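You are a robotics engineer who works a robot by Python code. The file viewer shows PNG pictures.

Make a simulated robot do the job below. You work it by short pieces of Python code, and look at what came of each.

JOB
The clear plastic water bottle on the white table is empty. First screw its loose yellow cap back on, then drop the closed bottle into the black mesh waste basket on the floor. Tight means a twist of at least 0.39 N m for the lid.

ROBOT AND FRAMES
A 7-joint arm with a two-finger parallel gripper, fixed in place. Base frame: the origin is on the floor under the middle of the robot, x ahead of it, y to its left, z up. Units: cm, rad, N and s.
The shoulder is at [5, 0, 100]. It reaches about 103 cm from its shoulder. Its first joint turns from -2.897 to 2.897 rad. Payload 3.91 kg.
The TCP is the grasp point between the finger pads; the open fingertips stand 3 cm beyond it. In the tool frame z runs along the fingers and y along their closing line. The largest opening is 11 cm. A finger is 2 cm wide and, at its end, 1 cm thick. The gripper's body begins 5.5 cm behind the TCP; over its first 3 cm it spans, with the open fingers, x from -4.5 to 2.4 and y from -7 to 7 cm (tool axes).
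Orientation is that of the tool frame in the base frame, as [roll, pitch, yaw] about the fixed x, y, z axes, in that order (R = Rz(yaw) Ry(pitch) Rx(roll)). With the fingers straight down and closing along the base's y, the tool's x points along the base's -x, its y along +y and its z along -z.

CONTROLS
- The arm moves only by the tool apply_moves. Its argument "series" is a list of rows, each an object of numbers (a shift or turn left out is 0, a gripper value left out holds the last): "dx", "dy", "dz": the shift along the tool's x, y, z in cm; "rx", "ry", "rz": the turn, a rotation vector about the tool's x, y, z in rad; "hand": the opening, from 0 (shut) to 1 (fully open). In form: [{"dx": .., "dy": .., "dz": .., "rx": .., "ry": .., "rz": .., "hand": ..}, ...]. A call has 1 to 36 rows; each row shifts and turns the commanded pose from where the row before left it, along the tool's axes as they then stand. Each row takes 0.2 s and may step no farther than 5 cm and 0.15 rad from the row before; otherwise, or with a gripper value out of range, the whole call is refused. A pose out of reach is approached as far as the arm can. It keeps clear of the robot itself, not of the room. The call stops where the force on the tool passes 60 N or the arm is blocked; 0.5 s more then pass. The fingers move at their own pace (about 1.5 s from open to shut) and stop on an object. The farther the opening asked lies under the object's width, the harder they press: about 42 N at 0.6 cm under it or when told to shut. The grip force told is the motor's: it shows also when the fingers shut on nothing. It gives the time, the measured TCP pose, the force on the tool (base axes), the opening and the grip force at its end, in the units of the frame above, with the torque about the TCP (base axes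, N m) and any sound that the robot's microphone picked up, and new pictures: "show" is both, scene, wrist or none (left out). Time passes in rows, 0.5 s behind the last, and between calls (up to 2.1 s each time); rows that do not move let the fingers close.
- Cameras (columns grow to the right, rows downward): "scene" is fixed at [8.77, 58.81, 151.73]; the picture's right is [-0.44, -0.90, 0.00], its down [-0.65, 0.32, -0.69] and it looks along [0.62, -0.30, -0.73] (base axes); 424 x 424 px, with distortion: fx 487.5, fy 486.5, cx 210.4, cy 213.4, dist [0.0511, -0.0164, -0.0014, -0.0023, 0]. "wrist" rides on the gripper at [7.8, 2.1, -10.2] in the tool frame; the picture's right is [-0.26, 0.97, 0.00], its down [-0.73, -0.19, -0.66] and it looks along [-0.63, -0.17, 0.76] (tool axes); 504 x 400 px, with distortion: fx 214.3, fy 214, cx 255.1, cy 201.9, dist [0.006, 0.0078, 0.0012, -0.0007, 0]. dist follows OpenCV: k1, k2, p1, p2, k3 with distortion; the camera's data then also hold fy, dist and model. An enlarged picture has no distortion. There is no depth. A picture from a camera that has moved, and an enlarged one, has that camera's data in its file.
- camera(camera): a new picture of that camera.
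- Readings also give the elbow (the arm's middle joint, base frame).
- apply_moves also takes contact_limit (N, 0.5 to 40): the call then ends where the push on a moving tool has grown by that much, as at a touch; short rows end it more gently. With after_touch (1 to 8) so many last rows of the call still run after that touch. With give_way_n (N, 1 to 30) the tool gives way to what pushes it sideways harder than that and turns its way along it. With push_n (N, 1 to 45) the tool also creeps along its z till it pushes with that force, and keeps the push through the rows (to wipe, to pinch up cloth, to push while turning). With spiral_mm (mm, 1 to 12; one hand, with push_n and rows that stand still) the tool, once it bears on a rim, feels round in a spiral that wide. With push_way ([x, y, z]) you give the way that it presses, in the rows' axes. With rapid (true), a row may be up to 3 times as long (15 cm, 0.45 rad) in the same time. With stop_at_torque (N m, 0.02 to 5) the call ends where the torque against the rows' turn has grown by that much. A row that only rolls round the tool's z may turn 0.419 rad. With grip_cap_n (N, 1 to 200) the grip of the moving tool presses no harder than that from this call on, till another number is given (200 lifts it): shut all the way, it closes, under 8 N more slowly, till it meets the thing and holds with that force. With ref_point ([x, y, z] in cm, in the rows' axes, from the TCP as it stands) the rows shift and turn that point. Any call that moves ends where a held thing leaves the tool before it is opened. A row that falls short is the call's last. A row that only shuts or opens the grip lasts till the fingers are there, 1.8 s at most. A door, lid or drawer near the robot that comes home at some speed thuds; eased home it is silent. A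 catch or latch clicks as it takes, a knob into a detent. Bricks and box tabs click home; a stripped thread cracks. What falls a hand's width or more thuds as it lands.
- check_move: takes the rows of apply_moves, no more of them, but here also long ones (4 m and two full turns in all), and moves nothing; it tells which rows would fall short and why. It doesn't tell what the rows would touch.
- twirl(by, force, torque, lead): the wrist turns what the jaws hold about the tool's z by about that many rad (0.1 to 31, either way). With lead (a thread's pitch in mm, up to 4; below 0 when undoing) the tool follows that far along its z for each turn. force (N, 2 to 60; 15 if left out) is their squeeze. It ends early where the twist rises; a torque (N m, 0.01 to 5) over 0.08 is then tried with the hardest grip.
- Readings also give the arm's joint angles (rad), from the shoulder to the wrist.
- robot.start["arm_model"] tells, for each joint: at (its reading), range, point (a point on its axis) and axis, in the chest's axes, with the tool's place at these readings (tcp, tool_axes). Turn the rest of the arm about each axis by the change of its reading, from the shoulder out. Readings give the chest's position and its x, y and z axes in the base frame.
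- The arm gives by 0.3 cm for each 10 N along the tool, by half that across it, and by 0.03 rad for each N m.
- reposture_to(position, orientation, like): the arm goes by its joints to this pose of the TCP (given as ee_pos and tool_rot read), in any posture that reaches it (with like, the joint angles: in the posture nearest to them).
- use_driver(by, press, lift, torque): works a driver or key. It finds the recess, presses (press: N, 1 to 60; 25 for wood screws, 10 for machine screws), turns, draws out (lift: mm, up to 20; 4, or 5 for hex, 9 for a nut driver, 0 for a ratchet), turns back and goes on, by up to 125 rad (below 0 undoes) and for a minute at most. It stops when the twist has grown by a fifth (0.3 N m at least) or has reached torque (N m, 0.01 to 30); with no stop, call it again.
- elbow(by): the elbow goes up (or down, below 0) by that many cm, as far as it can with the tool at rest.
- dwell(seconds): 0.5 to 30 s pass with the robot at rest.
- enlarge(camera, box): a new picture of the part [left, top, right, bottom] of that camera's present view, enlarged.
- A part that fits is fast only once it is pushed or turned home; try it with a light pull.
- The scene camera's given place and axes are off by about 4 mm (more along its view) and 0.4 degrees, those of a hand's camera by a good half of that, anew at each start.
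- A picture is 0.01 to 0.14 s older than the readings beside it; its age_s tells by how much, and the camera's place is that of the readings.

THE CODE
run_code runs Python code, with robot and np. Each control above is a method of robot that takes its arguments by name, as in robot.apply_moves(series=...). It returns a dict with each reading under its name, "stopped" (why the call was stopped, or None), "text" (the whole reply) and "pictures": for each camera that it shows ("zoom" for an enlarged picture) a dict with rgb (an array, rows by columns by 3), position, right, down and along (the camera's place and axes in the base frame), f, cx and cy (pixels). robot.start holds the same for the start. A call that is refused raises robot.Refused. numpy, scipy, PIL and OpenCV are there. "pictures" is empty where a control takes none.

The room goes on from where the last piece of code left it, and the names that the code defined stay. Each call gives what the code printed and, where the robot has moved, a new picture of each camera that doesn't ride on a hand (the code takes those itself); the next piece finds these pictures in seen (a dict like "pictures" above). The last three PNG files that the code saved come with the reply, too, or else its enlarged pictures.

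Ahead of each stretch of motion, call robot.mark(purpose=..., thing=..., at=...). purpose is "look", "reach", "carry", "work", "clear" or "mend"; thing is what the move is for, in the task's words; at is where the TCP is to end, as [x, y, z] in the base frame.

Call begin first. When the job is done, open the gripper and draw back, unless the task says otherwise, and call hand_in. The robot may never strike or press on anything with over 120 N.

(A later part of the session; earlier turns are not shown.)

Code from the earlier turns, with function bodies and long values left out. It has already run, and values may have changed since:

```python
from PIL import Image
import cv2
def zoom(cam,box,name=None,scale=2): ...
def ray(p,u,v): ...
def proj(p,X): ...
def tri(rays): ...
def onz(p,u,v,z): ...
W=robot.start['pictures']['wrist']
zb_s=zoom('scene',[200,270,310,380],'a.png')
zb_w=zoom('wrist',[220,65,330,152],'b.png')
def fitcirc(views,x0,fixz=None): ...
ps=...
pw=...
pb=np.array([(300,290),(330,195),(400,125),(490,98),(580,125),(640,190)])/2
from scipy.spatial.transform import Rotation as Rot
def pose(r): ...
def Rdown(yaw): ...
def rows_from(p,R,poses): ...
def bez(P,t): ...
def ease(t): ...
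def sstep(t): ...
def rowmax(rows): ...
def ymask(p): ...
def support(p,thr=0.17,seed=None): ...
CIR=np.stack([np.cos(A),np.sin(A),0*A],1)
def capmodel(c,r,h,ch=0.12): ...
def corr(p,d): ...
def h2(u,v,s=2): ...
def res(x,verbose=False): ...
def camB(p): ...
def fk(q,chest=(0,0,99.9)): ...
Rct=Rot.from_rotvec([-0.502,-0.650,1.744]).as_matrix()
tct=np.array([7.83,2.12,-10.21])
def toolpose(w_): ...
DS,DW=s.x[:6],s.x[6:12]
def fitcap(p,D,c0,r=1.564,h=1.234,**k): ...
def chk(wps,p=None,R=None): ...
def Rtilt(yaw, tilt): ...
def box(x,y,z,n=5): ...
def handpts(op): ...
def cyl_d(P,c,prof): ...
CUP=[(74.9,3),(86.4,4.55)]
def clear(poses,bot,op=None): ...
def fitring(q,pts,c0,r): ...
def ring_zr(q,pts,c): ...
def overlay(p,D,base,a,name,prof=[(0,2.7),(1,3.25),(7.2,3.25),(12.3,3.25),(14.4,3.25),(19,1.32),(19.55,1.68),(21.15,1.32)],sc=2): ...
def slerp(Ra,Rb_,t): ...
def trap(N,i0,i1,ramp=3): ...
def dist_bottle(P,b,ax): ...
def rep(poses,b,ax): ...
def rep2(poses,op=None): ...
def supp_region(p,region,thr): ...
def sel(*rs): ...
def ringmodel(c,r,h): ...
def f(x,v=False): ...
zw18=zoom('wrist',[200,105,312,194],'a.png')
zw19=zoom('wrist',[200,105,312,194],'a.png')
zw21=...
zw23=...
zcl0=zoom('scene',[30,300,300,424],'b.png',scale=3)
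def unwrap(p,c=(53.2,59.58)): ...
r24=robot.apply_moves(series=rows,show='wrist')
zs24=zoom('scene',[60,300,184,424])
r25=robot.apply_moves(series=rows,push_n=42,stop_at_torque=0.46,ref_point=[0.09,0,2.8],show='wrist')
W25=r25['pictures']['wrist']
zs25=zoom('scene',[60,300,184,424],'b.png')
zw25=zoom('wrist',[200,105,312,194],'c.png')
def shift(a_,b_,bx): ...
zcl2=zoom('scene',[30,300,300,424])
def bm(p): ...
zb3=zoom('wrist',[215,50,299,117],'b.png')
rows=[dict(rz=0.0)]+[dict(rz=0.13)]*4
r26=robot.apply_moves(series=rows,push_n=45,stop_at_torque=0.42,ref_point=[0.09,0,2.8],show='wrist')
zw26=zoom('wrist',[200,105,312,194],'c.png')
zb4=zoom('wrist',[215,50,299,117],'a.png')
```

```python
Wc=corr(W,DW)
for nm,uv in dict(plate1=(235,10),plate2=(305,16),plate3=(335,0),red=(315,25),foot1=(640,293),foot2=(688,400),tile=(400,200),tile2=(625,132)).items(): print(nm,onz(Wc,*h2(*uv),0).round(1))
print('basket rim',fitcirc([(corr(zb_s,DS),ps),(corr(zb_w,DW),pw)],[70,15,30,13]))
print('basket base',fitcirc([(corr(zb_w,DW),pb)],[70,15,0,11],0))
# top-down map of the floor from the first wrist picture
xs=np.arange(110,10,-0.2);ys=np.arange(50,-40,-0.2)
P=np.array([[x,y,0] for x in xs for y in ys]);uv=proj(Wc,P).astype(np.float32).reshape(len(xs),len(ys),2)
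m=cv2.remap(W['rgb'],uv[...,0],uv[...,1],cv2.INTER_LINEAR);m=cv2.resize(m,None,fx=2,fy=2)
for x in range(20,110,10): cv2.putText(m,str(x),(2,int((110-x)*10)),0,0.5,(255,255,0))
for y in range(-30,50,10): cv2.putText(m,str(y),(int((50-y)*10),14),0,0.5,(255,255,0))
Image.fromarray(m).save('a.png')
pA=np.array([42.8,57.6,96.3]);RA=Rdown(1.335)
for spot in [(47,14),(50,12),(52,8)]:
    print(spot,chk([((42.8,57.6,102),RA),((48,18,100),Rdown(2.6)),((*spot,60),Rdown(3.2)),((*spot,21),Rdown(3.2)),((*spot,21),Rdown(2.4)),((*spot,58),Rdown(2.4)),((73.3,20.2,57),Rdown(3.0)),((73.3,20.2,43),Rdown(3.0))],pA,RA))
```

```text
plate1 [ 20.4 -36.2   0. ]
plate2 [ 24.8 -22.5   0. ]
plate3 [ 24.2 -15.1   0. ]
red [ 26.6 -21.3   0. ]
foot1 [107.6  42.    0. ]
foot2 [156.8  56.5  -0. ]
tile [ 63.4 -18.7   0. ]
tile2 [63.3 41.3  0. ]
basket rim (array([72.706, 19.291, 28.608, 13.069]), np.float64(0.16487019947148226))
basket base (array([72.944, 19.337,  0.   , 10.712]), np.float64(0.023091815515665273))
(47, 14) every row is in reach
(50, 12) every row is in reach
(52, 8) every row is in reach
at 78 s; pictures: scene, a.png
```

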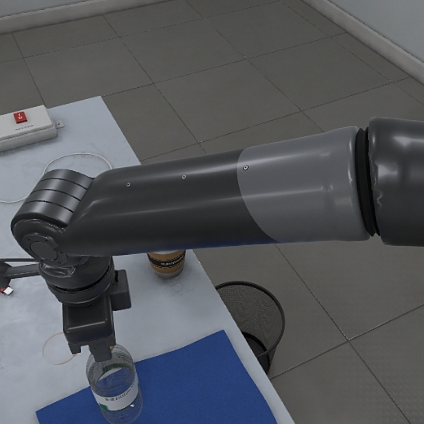

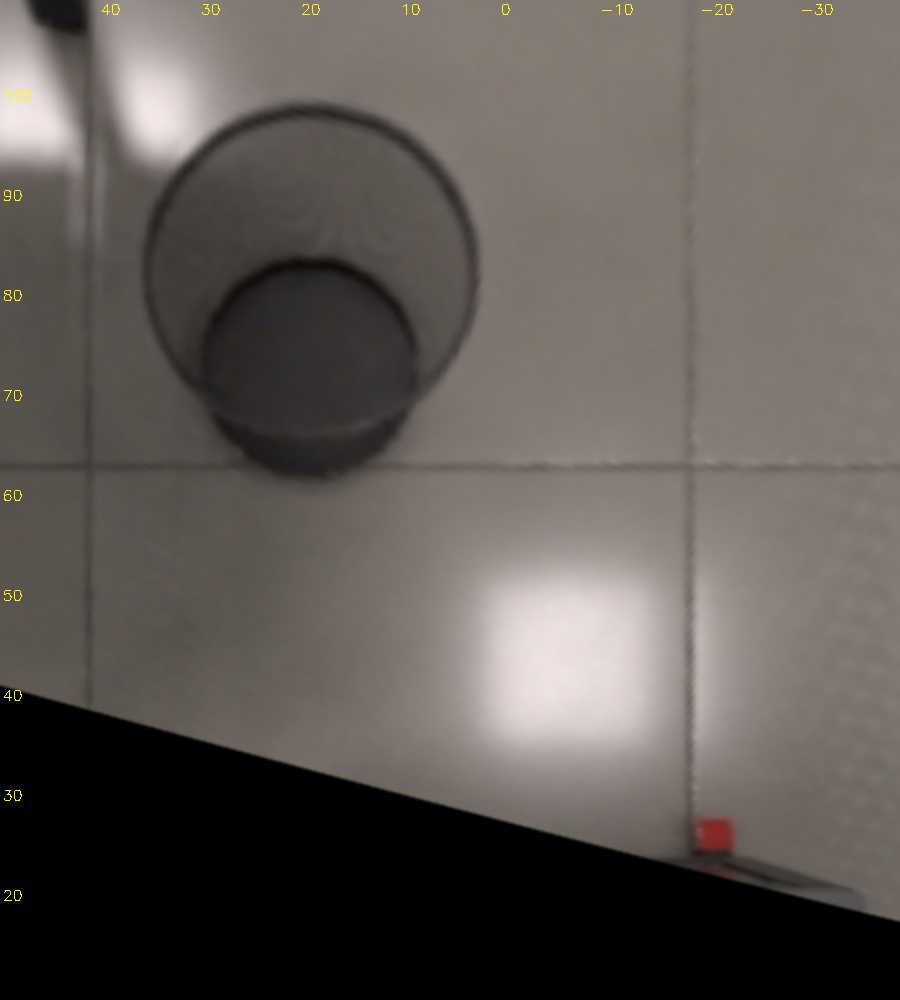

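```python
pA=np.array([42.8,57.6,95.8]);RA=Rdown(1.335);tgt=np.array([49.,12.,24.8]);yawf=3.5
ctrl=[pA+[0,0,3.2],pA+[0,0,22],(45,16,112),(49,10,104),(49,12,70),tgt]
ts=np.linspace(0,1,600);Cv=np.array([bez(ctrl,t) for t in ts]);L=np.r_[0,np.cumsum(np.linalg.norm(np.diff(Cv,axis=0),axis=1))]
N=33;v=np.minimum(1,np.minimum((np.arange(N)+2.2)/5,(np.arange(N,0,-1))/6));sL=np.cumsum(v)/v.sum()*L[-1];pr=trap(N,1,24,3)
poses=[(pA+[0,0,z],RA,None) for z in (0.7,1.8,3.2)]+[(np.array([np.interp(s_,L,Cv[:,k]) for k in range(3)]),Rdown(1.335+(yawf-1.335)*pr[i]),None) for i,s_ in enumerate(sL)]
Pp=np.array([q_ for q_,_,_ in poses]);print(Pp.round(0).T)
# clearance of the hanging bottle and hand to the table slab (y>35, 70<z<75), cup and basket
def d_table(P): return np.hypot(np.maximum(35-P[:,1],0),np.maximum(np.maximum(P[:,2]-75.2,65-P[:,2]),0)).min()
BAS=[(0,10.8),(28.8,13.1)]
def botpts(q_): return np.vstack([q_+[0,0,-23.1+h]+CIR[::5]*r for h,r in [(0,2.7),(1,3.3),(6,3.3),(12.9,3.3),(19,1.7)]])
out=[]
for q_,Q,_ in poses:
    P=np.vstack([handpts(3.0)@Q.T+q_,botpts(q_)]);out.append((d_table(P),cyl_d(P,(64.8,41.1),CUP),cyl_d(P,(72.8,19.3),BAS)))
print(np.array(out).round(0).T)
rowsF=rows_from(pA,RA,poses);print(rowmax(rowsF),robot.check_move(series=rowsF)['text'])
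```

```text
[[ 43.  43.  43.  43.  43.  43.  43.  44.  44.  44.  45.  45.  46.  46.  47.  47.  47.  48.  48.  48.  48.  49.  49.  49.  49.  49.  49.  49.  49.  49.  49.  49.  49.  49.  49.  49.]
 [ 58.  58.  58.  57.  57.  54.  51.  47.  43.  39.  34.  31.  27.  24.  21.  18.  17.  15.  14.  13.  13.  13.  12.  12.  12.  12.  12.  12.  12.  12.  12.  12.  12.  12.  12.  12.]
 [ 96.  98.  99. 101. 103. 106. 108. 109. 110. 110. 109. 108. 106. 103. 100.  97.  93.  89.  85.  81.  77.  73.  69.  64.  60.  56.  52.  48.  44.  39.  35.  32.  29.  27.  25.  25.]]
[[ 0.  0.  1.  3.  5.  8. 10. 11. 11. 11. 11.  9.  9. 10. 11. 13. 15. 16. 18. 18. 18. 17. 17. 17. 17. 17. 17. 18. 19. 19. 20. 21. 23. 24. 25. 25.]
 [20. 20. 20. 20. 19. 18. 16. 14. 13. 13. 13. 14. 16. 18. 20. 21. 22. 22. 22. 22. 22. 23. 23. 24. 24. 25. 25. 26. 27. 28. 31. 33. 34. 36. 37. 37.]
 [55. 56. 57. 59. 61. 62. 63. 62. 62. 61. 59. 57. 55. 53. 49. 46. 42. 38. 35. 31. 27. 23. 19. 16. 12. 10.  9.  9.  9.  9.  9.  9.  9.  8.  8.  7.]]
(np.float64(4.1666534546924305), np.float64(0.10825000000000043)) every row is in reach
at 78 s; pictures: scene
```

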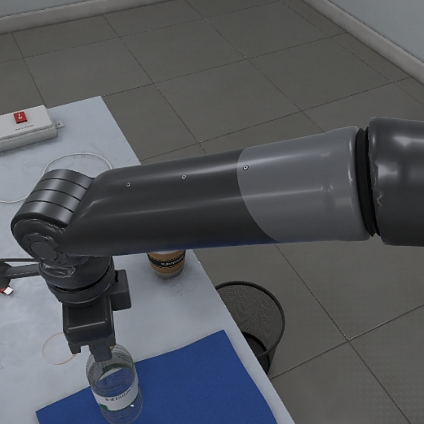

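```python
robot.mark(purpose='carry',thing='water bottle',at=[49,12,23.2])
r27=robot.apply_moves(series=rowsF,show='wrist');print(r27['text'])
W27=r27['pictures']['wrist'];p27,R27=toolpose(W27);print(p27)
Image.fromarray(W27['rgb']).resize((1008,800),Image.LANCZOS).save('a.png')
zw27=zoom('wrist',[200,105,312,194],'b.png');zb27=zoom('wrist',[215,50,299,117],'c.png')
```

```text
time: 85.3
ee_pos: [48.97, 11.85, 24.45]
tool_rot: [-3.141, -0.002, -2.786]
contact_force: [-0.2, 0.1, 0.1]
wrist_torque: [-0.03, 0.02, -0.03]
opening: 3.0
gripper_force: 42.0
joint angles: [-0.262, 1.848, 0.005, 1.236, -0.089, 0.058, -0.007]
elbow: [42.94, 10.15, 84.79]
joints allow a turn about the tool's z of: [4.189, -4.014]
chest position: [0.0, 0.07, 99.95]
chest axes: [[1.0, -0.0002, -0.0001], [0.0002, 1.0, 0.0], [0.0001, 0.0, 1.0]]
[49.013 11.846 24.496]
at 85 s; pictures: scene, a.png, b.png, c.png
```

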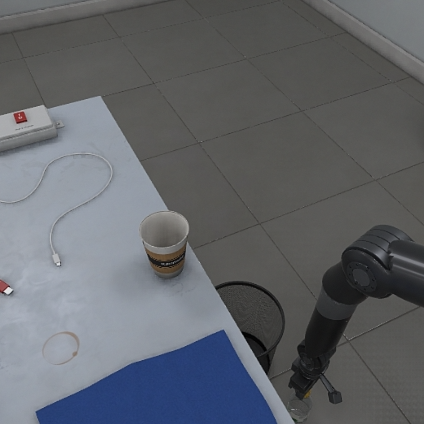

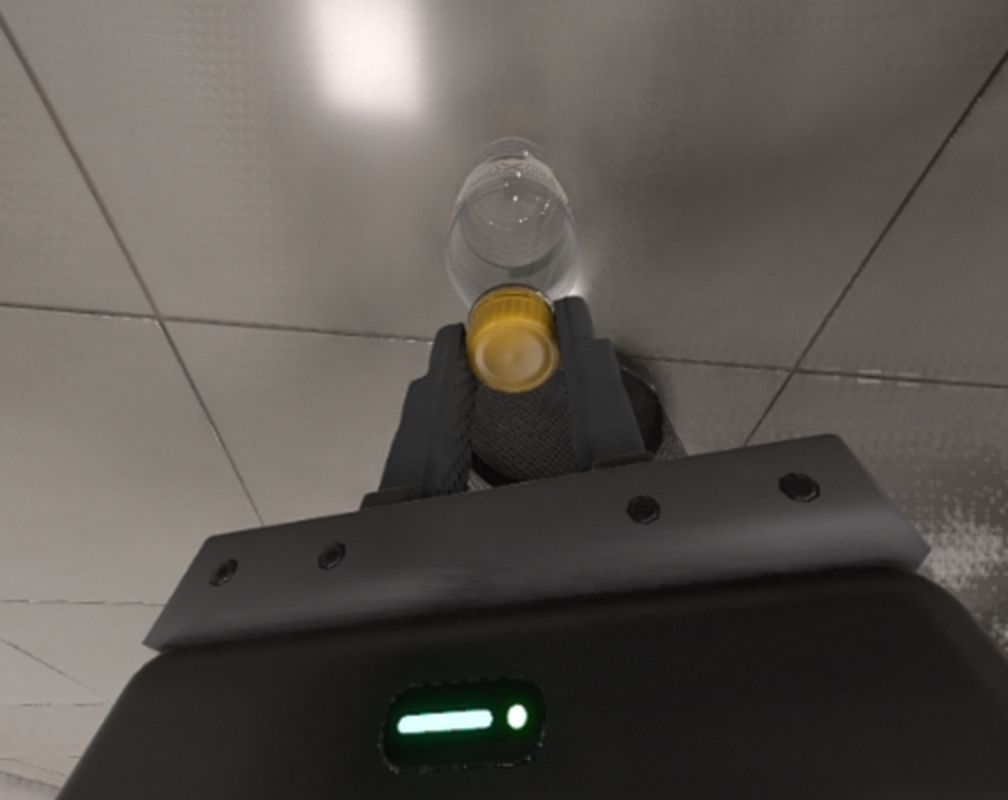

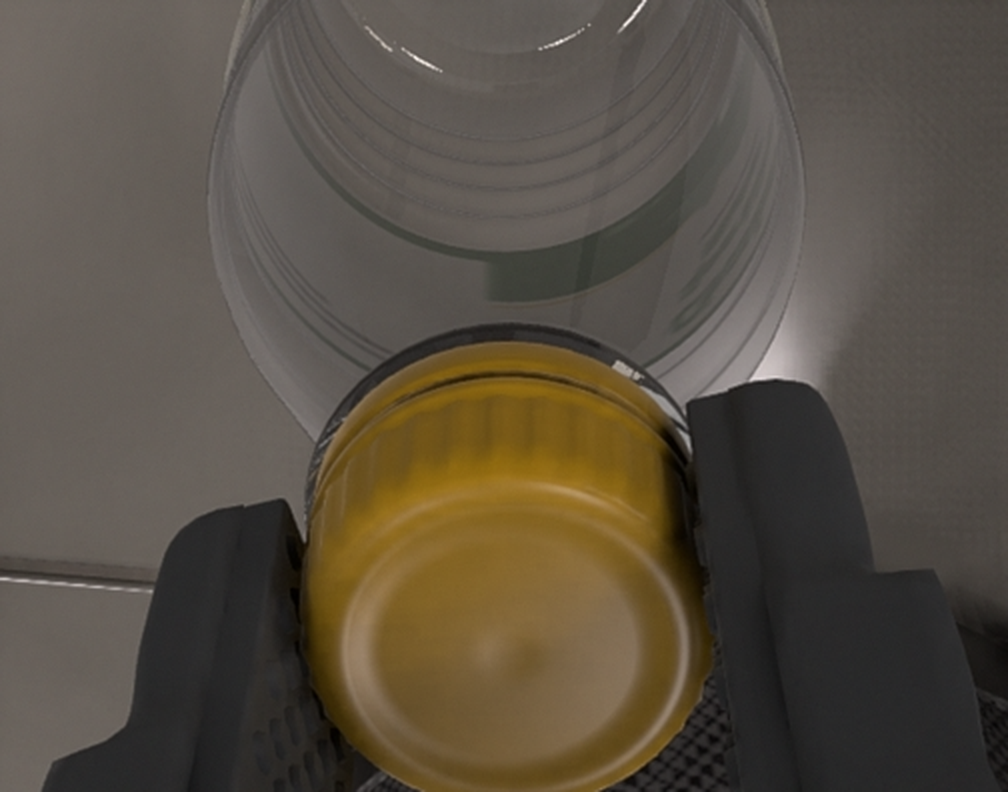

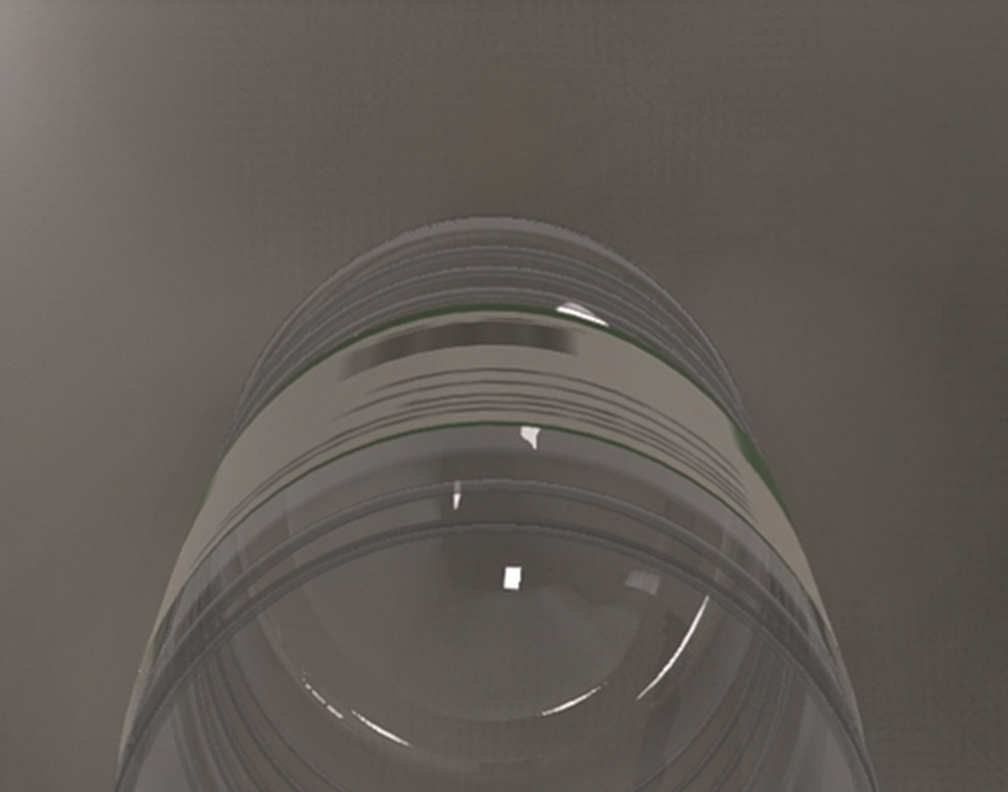

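```python
robot.mark(purpose='carry',thing='water bottle',at=[49,11.85,23.15])
r28=robot.apply_moves(series=[dict(dz=d_) for d_ in (0.4,0.4,0.25,0.15,0.12,0.12,0.12,0.12,0.12)],contact_limit=3);print(r28['ee_pos'],r28['contact_force'],r28['wrist_torque'],r28['stopped'])
robot.mark(purpose='work',thing='yellow cap',at=[49,11.85,23.1])
rows=[dict(rz=0.0)]*4+[dict(rz=0.033)]*10
r29=robot.apply_moves(series=rows,push_n=43,stop_at_torque=0.45,ref_point=[0.09,0,2.8],show='wrist');print(r29['text'])
print('tool turned',(r28['tool_rot'][2]-r29['tool_rot'][2]+np.pi)%(2*np.pi)-np.pi)
zw29=zoom('wrist',[200,105,312,194],'b.png');zb29=zoom('wrist',[215,50,299,117],'c.png')
```

```text
[49.07, 12.04, 23.04] [0.3, -1.1, 1.2] [-0.03, -0.01, -0.01] stopped in row 9: the force on the tool changed by as much as was asked; the commanded pose now lies on the row's line, as far along as the tool got
time: 92.2
ee_pos: [49.51, 12.14, 22.85]
tool_rot: [3.132, 0.004, -3.108]
contact_force: [-1.1, -1.1, 43.0]
wrist_torque: [-0.11, 0.09, 0.29]
opening: 3.0
gripper_force: 41.9
joint angles: [-0.258, 1.894, 0.003, 1.161, 0.061, 0.082, 0.162]
elbow: [42.42, 9.76, 82.62]
joints allow a turn about the tool's z of: [3.84, -4.189]
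chest position: [-0.06, 0.06, 99.95]
chest axes: [[1.0, -0.0002, 0.0007], [0.0002, 1.0, 0.0002], [-0.0007, -0.0002, 1.0]]
tool turned 0.32200000000000006
at 92 s; pictures: scene, b.png, c.png
```

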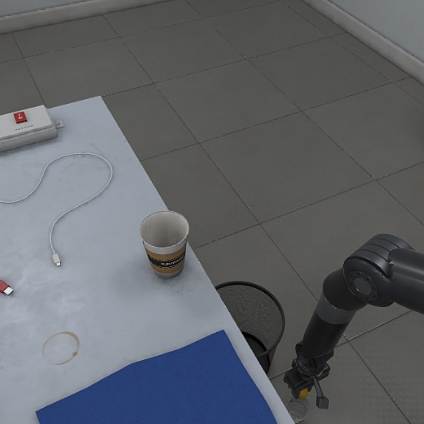

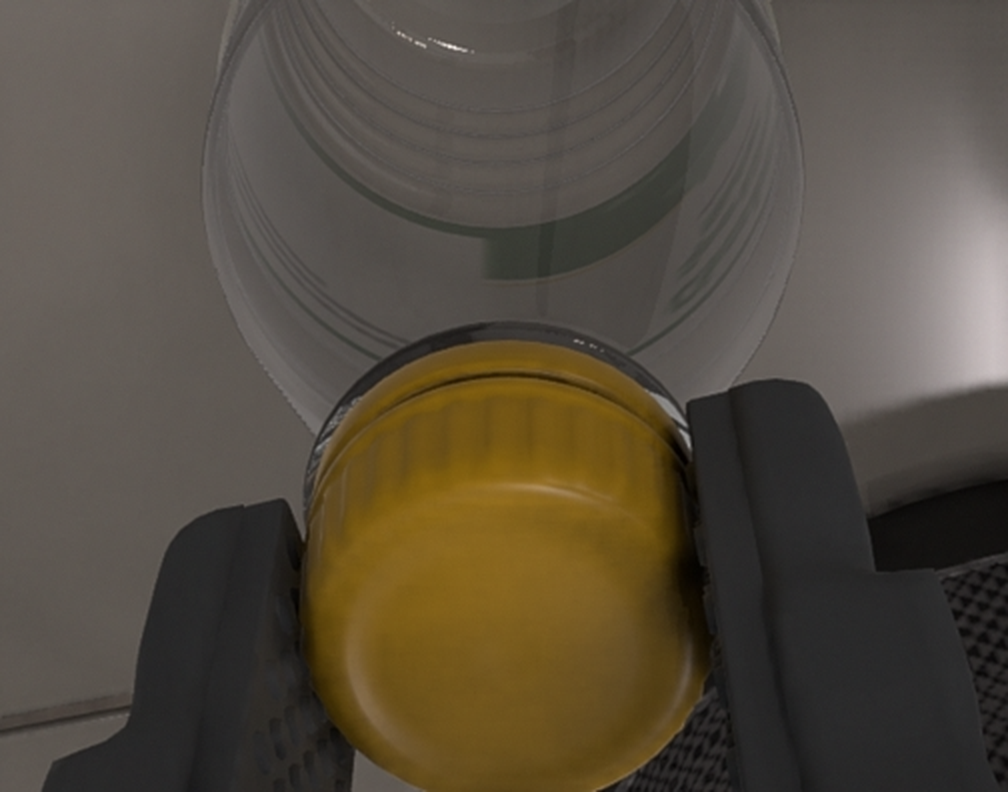

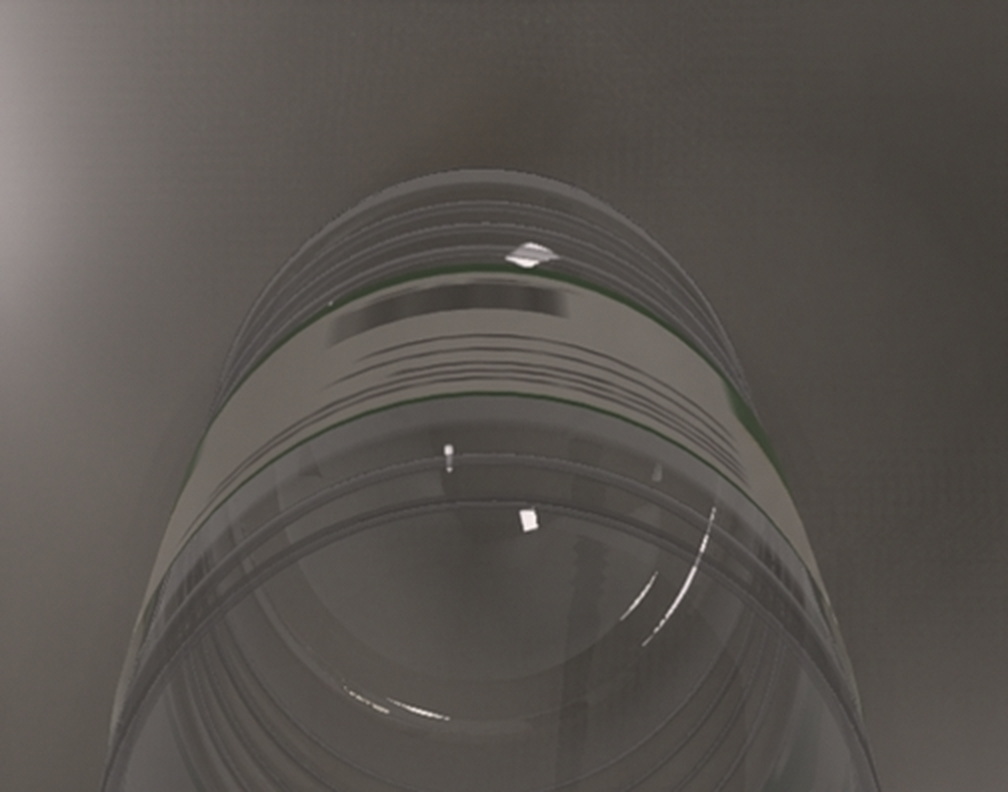

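```python
robot.mark(purpose='work',thing='yellow cap',at=[49.5,12.1,22.8])
r30=robot.apply_moves(series=[dict(dz=0.15),dict(dz=0.13),dict(),dict()]);print(r30['time'],r30['ee_pos'],r30['tool_rot'],r30['contact_force'],r30.get('mean force'),r30['wrist_torque'],r30['stopped'])
F=r30['mean force'][2] if 'mean force' in r30 else r30['contact_force'][2]
k=max((F-43)/0.28,25);add=float(np.clip((55-F)/k,-0.1,0.3));print(k,add)
if r30['stopped'] is None:
    rows=[dict(dz=add),dict(rz=0.0)]+[dict(rz=0.04)]*4
    r31=robot.apply_moves(series=rows,stop_at_torque=0.39,ref_point=[0.09,0,2.8],show='wrist');print(r31['text'])
    print('tool turned',(r30['tool_rot'][2]-r31['tool_rot'][2]+np.pi)%(2*np.pi)-np.pi)
    zw31=zoom('wrist',[200,105,312,194],'b.png');zb31=zoom('wrist',[215,50,299,117],'c.png')
```

```text
93.0 [49.58, 12.18, 22.79] [3.135, 0.001, -3.116] [-2.0, 0.6, 51.3] [-2.08, 0.74, 51.41] [0.02, 0.17, 0.03] None
30.03571428571427 0.11952437574316307
time: 94.4
ee_pos: [49.52, 12.13, 22.9]
tool_rot: [3.133, 0.01, 3.137]
contact_force: [-0.2, 0.8, 4.8]
wrist_torque: [-0.01, 0.01, 0.03]
opening: 3.0
gripper_force: 42.3
joint angles: [-0.267, 1.892, -0.003, 1.164, 0.086, 0.075, 0.188]
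elbow: [42.27, 10.3, 83.08]
joints allow a turn about the tool's z of: [3.84, -4.363]
chest position: [-0.01, 0.07, 99.95]
chest axes: [[1.0, -0.0002, 0.0], [0.0002, 1.0, 0.0], [0.0, 0.0, 1.0]]
stopped in row 5: the torque grew by the amount asked; the commanded pose is now the measured one
tool turned 0.03018530717958612
at 94 s; pictures: scene, b.png, c.png
```

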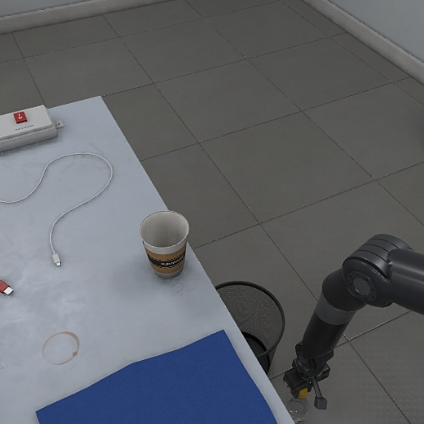

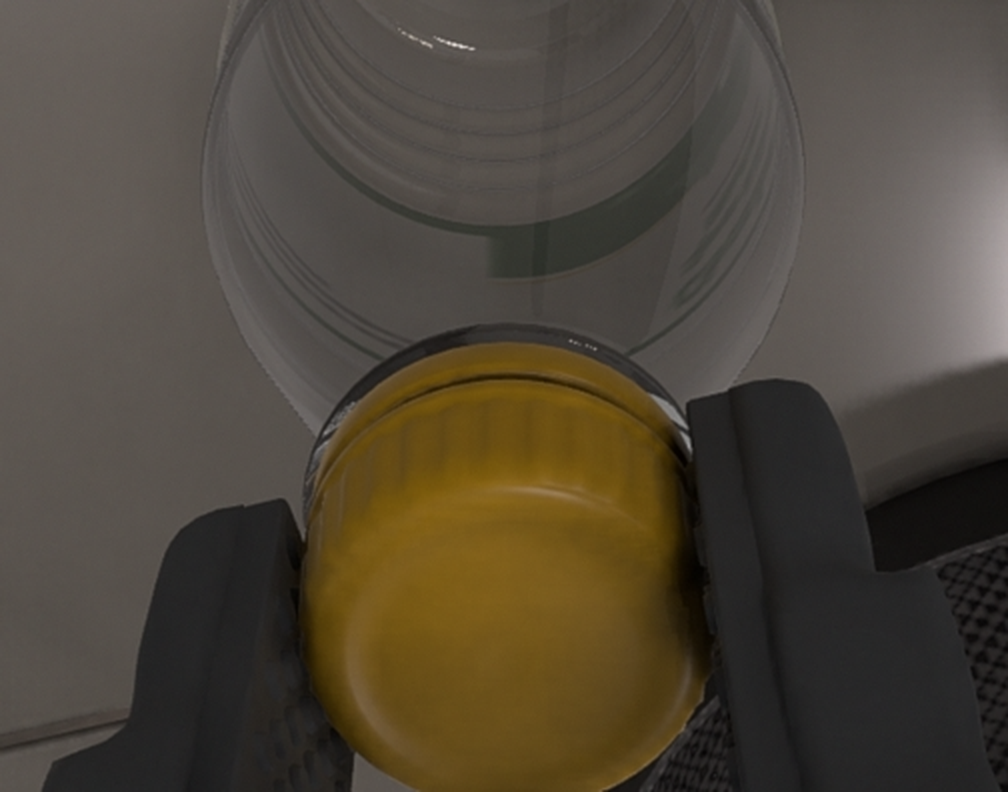

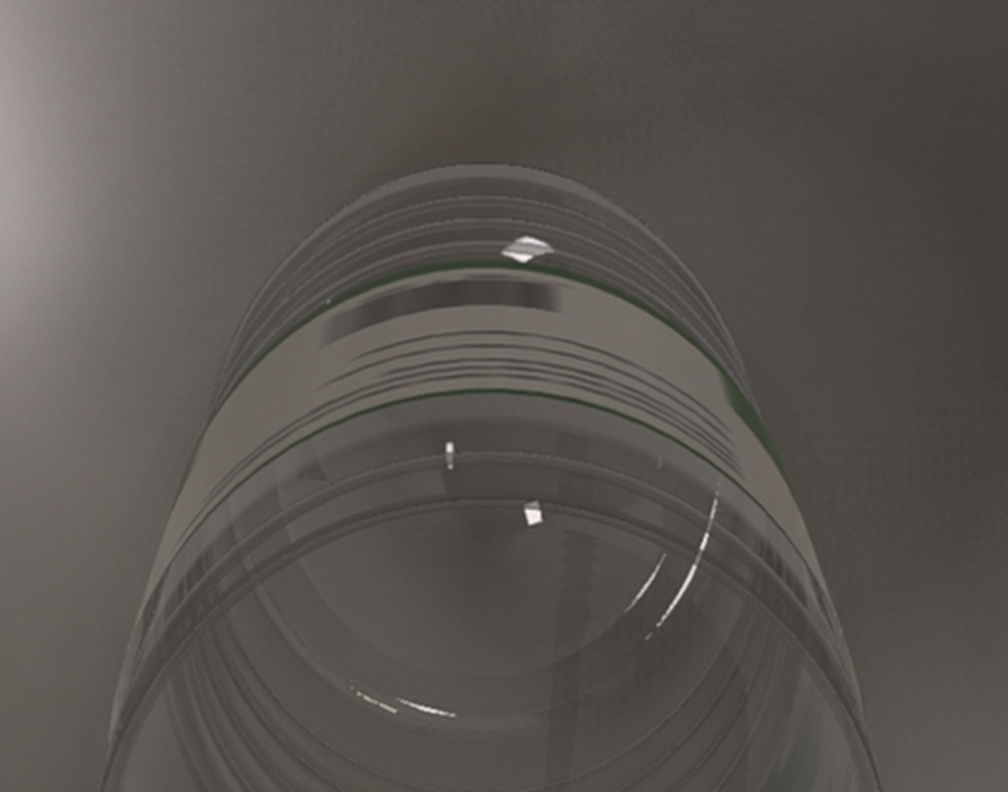

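```python
robot.mark(purpose='work',thing='yellow cap',at=[49.5,12.1,22.8])
r32=robot.apply_moves(series=[dict(dz=0.5),dict(dz=0.5),dict(dz=0.3),dict(dz=0.12),dict(),dict()]);print(r32['time'],r32['ee_pos'],r32['tool_rot'],r32['contact_force'],r32.get('mean force'),r32['wrist_torque'],r32['stopped'])
F=r32['mean force'][2] if 'mean force' in r32 else r32['contact_force'][2]
add=float(np.clip((55.5-F)/31,-0.1,0.45));print(add)
if r32['stopped'] is None:
    rows=[dict(dz=add),dict(rz=0.0)]+[dict(rz=0.04)]*5
    r33=robot.apply_moves(series=rows,stop_at_torque=0.46,ref_point=[0.09,0,2.8],show='wrist');print(r33['text'])
    print('tool turned',(r32['tool_rot'][2]-r33['tool_rot'][2]+np.pi)%(2*np.pi)-np.pi)
    zw33=zoom('wrist',[200,105,312,194],'b.png');zb33=zoom('wrist',[215,50,299,117],'c.png')
```

```text
95.6 [49.66, 12.2, 22.86] [3.136, 0.006, 3.135] [-2.8, -0.6, 44.4] [-3.13, -0.49, 44.07] [-0.11, 0.31, 0.01] None
0.36870967741935484
time: 97.8
ee_pos: [49.93, 12.24, 22.79]
tool_rot: [3.129, 0.01, 2.94]
contact_force: [-2.9, 1.2, 52.0]
wrist_torque: [-0.06, 0.15, 0.18]
opening: 3.0
gripper_force: 42.2
joint angles: [-0.272, 1.897, -0.009, 1.148, 0.18, 0.082, 0.298]
elbow: [42.1, 10.4, 82.66]
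joints allow a turn about the tool's z of: [3.491, -4.538]
chest position: [-0.07, 0.06, 99.95]
chest axes: [[1.0, -0.0002, 0.0008], [0.0002, 1.0, 0.0002], [-0.0008, -0.0002, 1.0]]
tool turned 0.19499999999999984
at 98 s; pictures: scene, b.png, c.png
```

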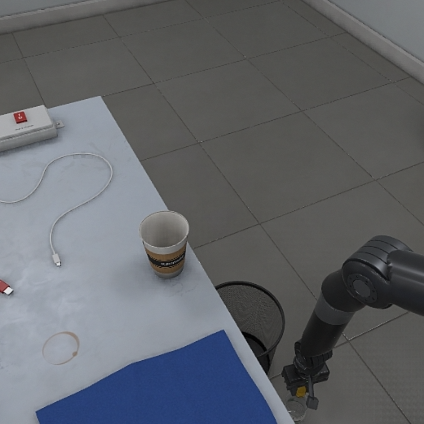

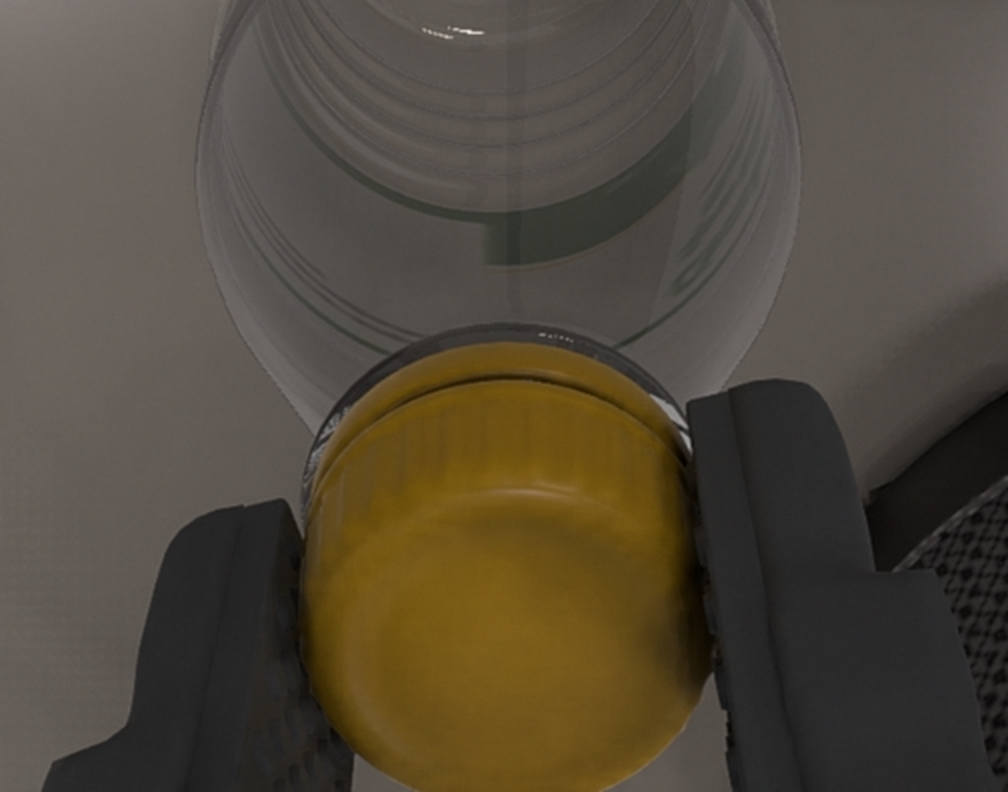

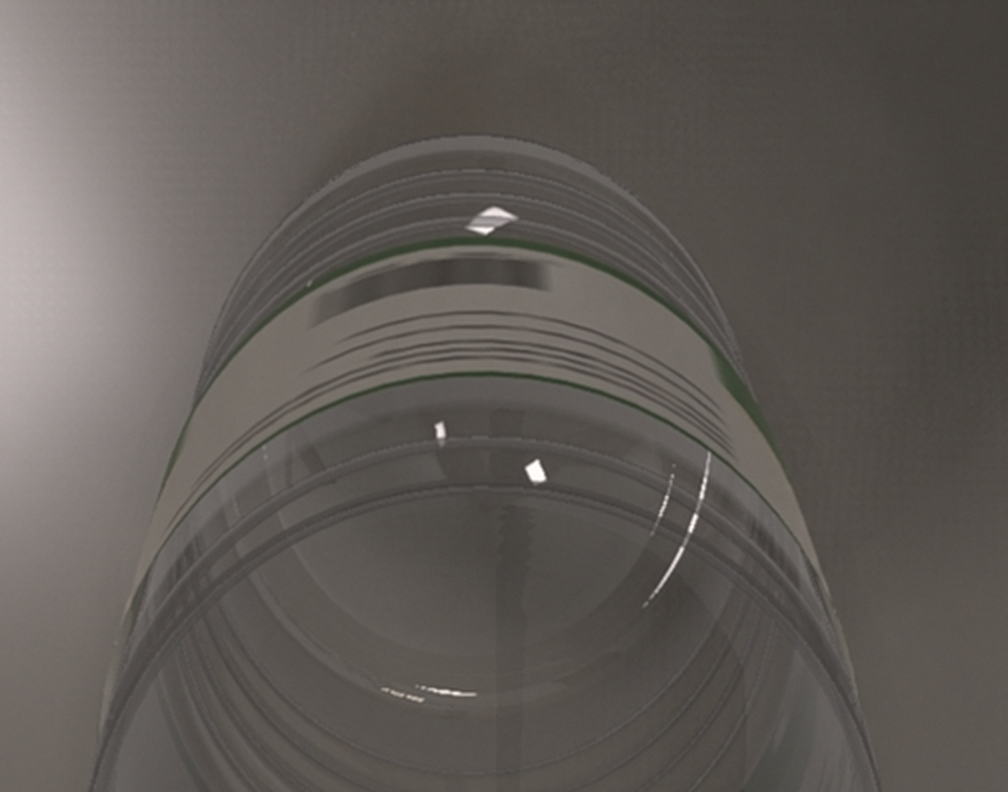

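```python
def toolcam(p):
    q=dict(p);q['position']=tct.copy();q['right'],q['down'],q['along']=Rct.T;return corr(q,DW)
def capfit_t(p):
    q=toolcam(p);sp=supp_region(p,lambda x,y:(y>560),0.17);m=sel((45,135))
    return q,sp,m
def ribs(p,zb,cx=0.09):
    q=toolcam(p);th=np.radians(np.arange(-35,65,0.25));zs=np.linspace(zb-0.85,zb-0.3,12)
    P=np.array([[cx+1.555*np.cos(t),1.555*np.sin(t)-0.02,z] for z in zs for t in th]);uv=proj(q,P).astype(np.float32).reshape(len(zs),len(th),2)
    g=cv2.remap(p['rgb'].astype(np.float32)[...,:2].mean(2),uv[...,0],uv[...,1],cv2.INTER_CUBIC).mean(0)
    from scipy.ndimage import gaussian_filter1d as gf
    return th,g-gf(g,25)
st=dict(r18=(zw18,3.17),r19=(zw19,3.14),r21=(zw21,3.09),r23=(zw23,2.8),r25=(zw25,2.8),r26=(zw26,2.8),r27=(zw27,2.8),r29=(zw29,2.8),r31=(zw31,2.76),r33=(zw33,2.75))
th,g=ribs(zw29,2.8);nr=max(range(20,70),key=lambda n:abs((g*np.hanning(len(g))*np.exp(-1j*n*th)).sum()));print('ribs',nr)
for k_,(p,zb) in st.items():
    th,g=ribs(p,zb);c=(g*np.hanning(len(g))*np.exp(-1j*nr*th)).sum();print(k_,'rib phase rad',round(-np.angle(c)/nr,4),'amp',round(abs(c)))
# barcode edges against the bottle's own outline (near side of the label)
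def bar(p,v0):
    g=cv2.GaussianBlur(p['rgb'].astype(np.float32).mean(2),(0,0),0.7);return g
ims=[]
for p in (zb3,zb4,zb27,zb29,zb31,zb33):
    im=p['rgb'][100:230,80:420].astype(float);ims.append(np.clip(im*170/np.percentile(im,95),0,255).astype(np.uint8))
Image.fromarray(np.vstack([np.hstack(ims[i:i+2]) for i in (0,2,4)])).resize((1360,780),Image.LANCZOS).save('a.png')
```

```text
ribs 33
r18 rib phase rad -0.0408 amp 28
r19 rib phase rad 0.091 amp 161
r21 rib phase rad 0.0839 amp 112
r23 rib phase rad -0.0071 amp 145
r25 rib phase rad -0.0247 amp 166
r26 rib phase rad -0.022 amp 156
r27 rib phase rad 0.0731 amp 316
r29 rib phase rad 0.0632 amp 279
r31 rib phase rad 0.0569 amp 217
r33 rib phase rad 0.0371 amp 92
at 98 s; pictures: a.png
```

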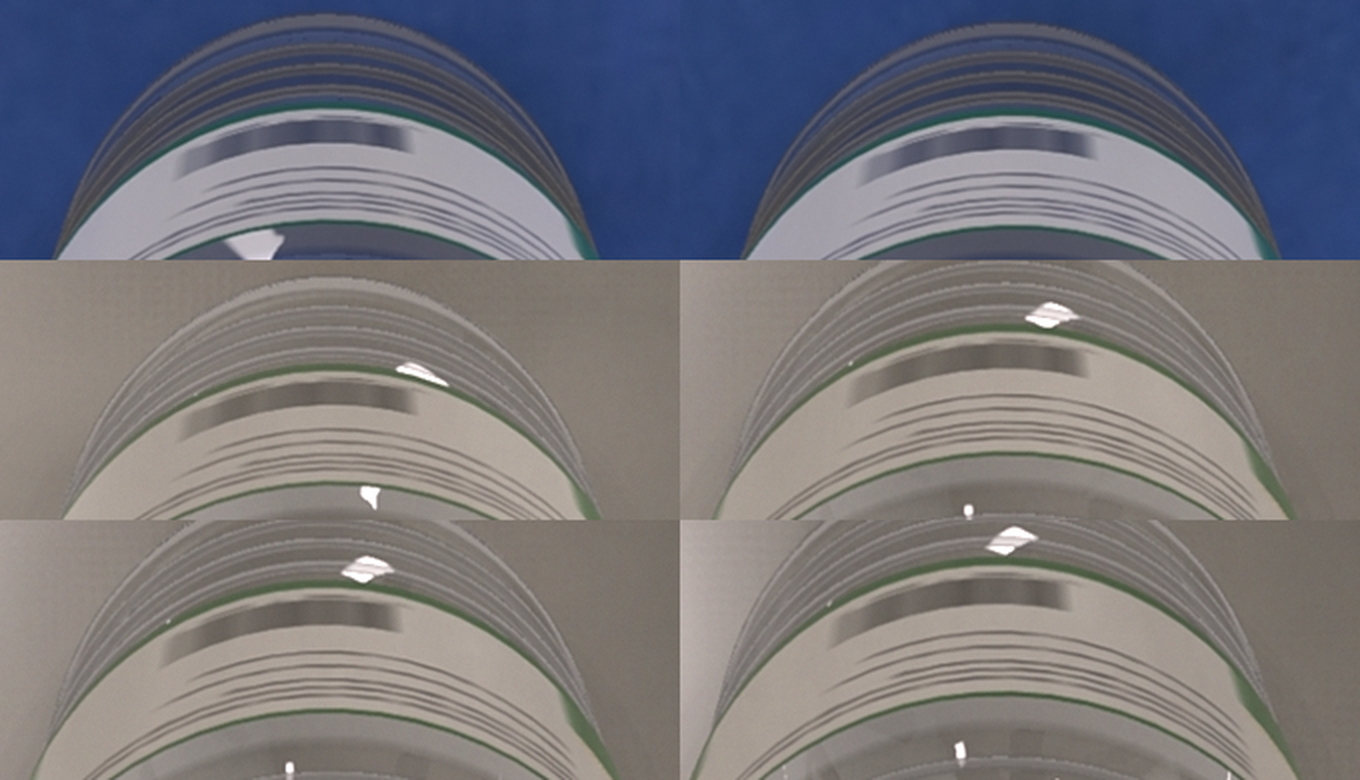

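```python
robot.mark(purpose='work',thing='yellow cap',at=[49.5,12.15,22.75])
Rn=Rdown(2.94);d=Rn.T@np.array([-0.52,-0.06,-0.06])
r34=robot.apply_moves(series=[dict(dx=d[0]*f_,dy=d[1]*f_,dz=d[2]*f_) for f_ in (0.4,0.4,0.2)]+[dict(),dict(),dict()]);print(r34['time'],r34['ee_pos'],r34['tool_rot'],r34['contact_force'],r34.get('mean force'),r34['wrist_torque'],r34['stopped'])
Fm=np.array(r34['mean force'])
if r34['stopped'] is None and np.hypot(*Fm[:2])<1.8 and Fm[2]<58:
    add=float(np.clip((56.5-Fm[2])/31,0,0.3));print(add)
    rows=[dict(dz=add),dict(rz=0.0)]+[dict(rz=0.04)]*4
    r35=robot.apply_moves(series=rows,stop_at_torque=0.42,ref_point=[0.09,0,2.75],show='wrist');print(r35['text'])
    print('tool turned',(r34['tool_rot'][2]-r35['tool_rot'][2]+np.pi)%(2*np.pi)-np.pi)
    zw35=zoom('wrist',[200,105,312,194],'b.png');zb35=zoom('wrist',[215,50,299,117],'c.png')
```

```text
99.1 [49.66, 12.24, 22.89] [3.129, 0.019, 2.933] [1.2, 2.4, 54.0] [1.31, 1.55, 53.36] [0.02, -0.05, -0.02] None
at 99 s; pictures: scene
```

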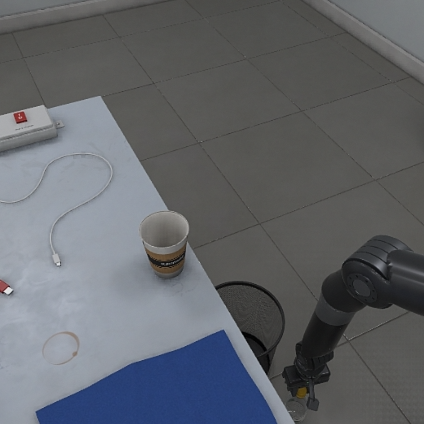

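```python
robot.mark(purpose='work',thing='yellow cap',at=[49.75,12.35,22.75])
d=Rn.T@np.array([0.14,0.17,-0.09])
rows=[dict(dx=d[0],dy=d[1],dz=d[2]),dict(rz=0.0),dict(rz=0.0)]+[dict(rz=0.04)]*4
r35=robot.apply_moves(series=rows,stop_at_torque=0.42,ref_point=[0.09,0,2.75],show='wrist');print(r35['text'])
print('tool turned',(r34['tool_rot'][2]-r35['tool_rot'][2]+np.pi)%(2*np.pi)-np.pi)
zw35=zoom('wrist',[200,105,312,194],'b.png');zb35=zoom('wrist',[215,50,299,117],'c.png')
```

```text
time: 100.7
ee_pos: [49.69, 12.43, 22.77]
tool_rot: [3.129, 0.011, 2.891]
contact_force: [-0.4, 0.0, 8.5]
wrist_torque: [0.0, -0.07, 0.02]
opening: 3.0
gripper_force: 41.7
joint angles: [-0.279, 1.897, -0.01, 1.154, 0.206, 0.077, 0.326]
elbow: [42.04, 10.62, 83.05]
joints allow a turn about the tool's z of: [3.491, -4.538]
chest position: [-0.01, 0.07, 99.95]
chest axes: [[1.0, -0.0002, 0.0001], [0.0002, 1.0, 0.0], [-0.0001, 0.0, 1.0]]
stopped in row 6: the torque grew by the amount asked; the commanded pose is now the measured one
tool turned 0.041999999999999815
at 101 s; pictures: scene, b.png, c.png
```

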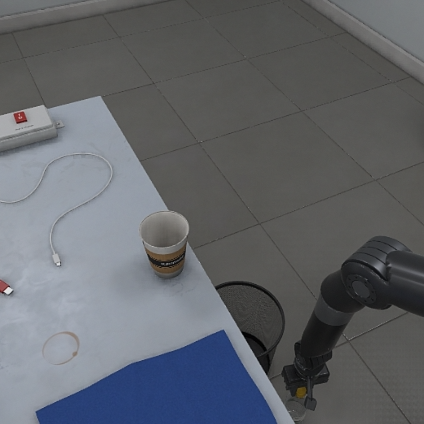

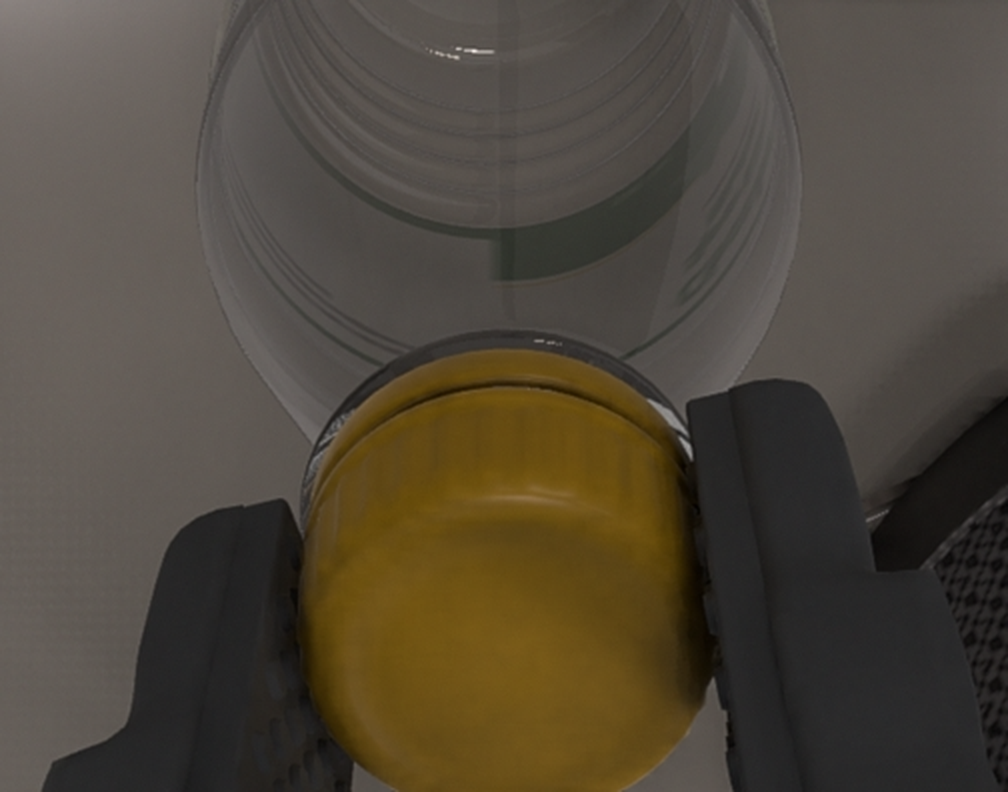

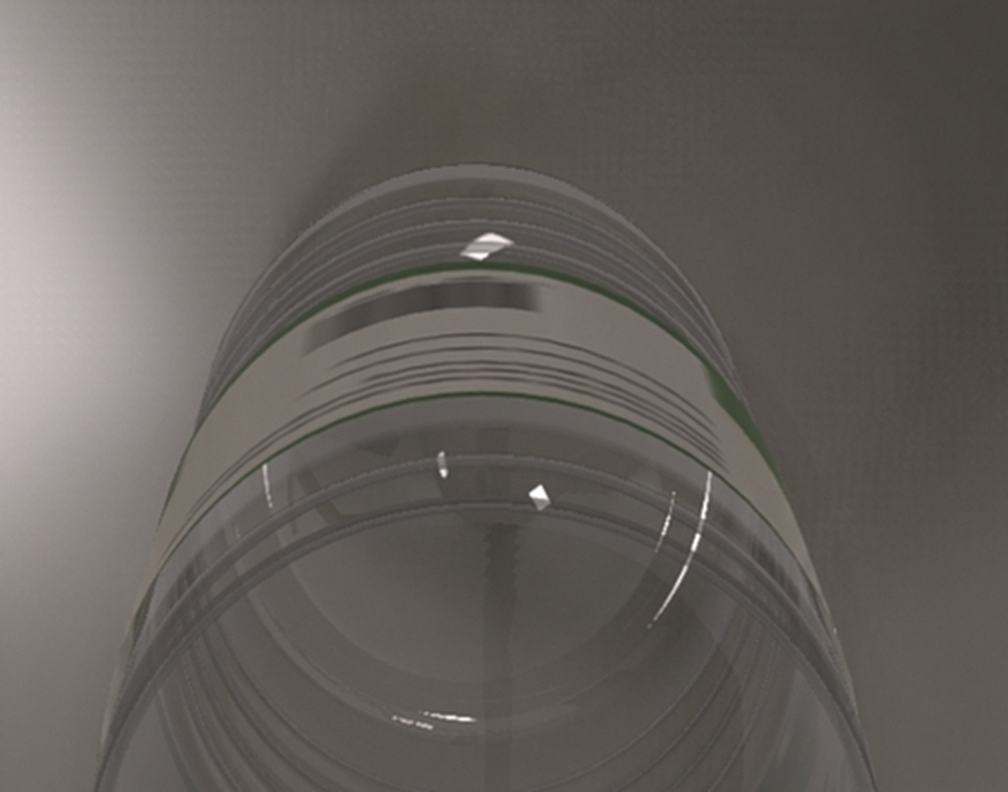

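```python
pA=np.array([49.7,12.4,22.7]);RA=Rot.from_euler('xyz',r35['tool_rot']).as_matrix();tgt=np.array([72.6,19.25,42.5]);Re=Rdown(3.05)
ctrl=[pA,pA+[-1,0,25],pA+[-2,0,50],tgt+[-6,-2,27],tgt+[0,0,15],tgt]
Cv=np.array([bez(ctrl,t) for t in ts]);L=np.r_[0,np.cumsum(np.linalg.norm(np.diff(Cv,axis=0),axis=1))]
N=23;v=np.minimum(1,np.minimum((np.arange(N)+1)/4,(np.arange(N,0,-1))/5));sL=np.cumsum(v)/v.sum()*L[-1]
poses=[(np.array([np.interp(s_,L,Cv[:,k]) for k in range(3)]),slerp(RA,Re,sstep((i+1)/N)),None) for i,s_ in enumerate(sL)]
print(np.array([q_ for q_,_,_ in poses]).round(0).T)
def d_wall(P):
    zz=np.linspace(0,28.8,40);rr=np.interp(zz,[0,28.8],[10.7,13.1]);rad=np.hypot(P[:,0]-72.8,P[:,1]-19.3)
    return np.hypot(rad[:,None]-rr,P[:,2:3]-zz).min()
out=[]
for q_,Q,_ in poses:
    P=np.vstack([handpts(3.0)@Q.T+q_,botpts(q_)]);out.append((d_table(P),d_wall(P)))
out=np.array(out);print(out.round(1).T)
rowsG=rows_from(pA,RA,poses);ck=robot.check_move(series=rowsG)['text'];print(rowmax(rowsG),ck)
if ck.startswith('every') and out.min()>3.5:
    robot.mark(purpose='carry',thing='water bottle',at=tgt.tolist())
    r36=robot.apply_moves(series=rowsG,show='wrist');print(r36['text'])
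    Image.fromarray(r36['pictures']['wrist']['rgb']).resize((1008,800),Image.LANCZOS).save('a.png')
    zoom('scene',[190,250,320,380],'b.png')
```

```text
[[50. 50. 49. 49. 49. 49. 50. 50. 51. 52. 53. 55. 58. 61. 65. 67. 69. 71. 72. 72. 73. 73. 73.]
 [12. 12. 12. 12. 12. 13. 13. 13. 13. 13. 14. 14. 15. 16. 17. 18. 18. 19. 19. 19. 19. 19. 19.]
 [24. 25. 28. 32. 36. 39. 43. 47. 50. 54. 57. 60. 63. 63. 62. 60. 57. 53. 50. 47. 45. 43. 42.]]
[[25.9 24.6 22.8 20.8 19.2 18.3 18.  16.7 15.8 15.5 15.2 14.7 14.  13.1 12.2 11.5 11.  10.6 10.6 11.3 11.3 11.2 11.2]
 [ 5.7  6.2  7.7  8.6  8.3  7.9  7.9  7.4  6.7  6.5  7.3  9.  10.7 11.3 10.3  9.1  8.4  8.2  8.8  9.   9.   8.9  8.9]]
(np.float64(3.700834698189728), np.float64(0.010415563633665253)) every row is in reach
time: 105.7
ee_pos: [72.8, 18.97, 42.45]
tool_rot: [-3.138, -0.001, 3.041]
contact_force: [-0.2, 0.4, -0.2]
wrist_torque: [0.01, -0.01, 0.0]
opening: 3.0
gripper_force: 42.3
joint angles: [-0.309, 1.71, -0.087, 0.71, 0.127, 0.73, 0.325]
elbow: [44.14, 12.29, 90.37]
joints allow a turn about the tool's z of: [2.967, -3.665]
chest position: [-0.03, 0.04, 99.99]
chest axes: [[1.0, -0.0001, -0.0001], [0.0001, 1.0, -0.0001], [0.0001, 0.0001, 1.0]]
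at 106 s; pictures: scene, a.png, b.png
```

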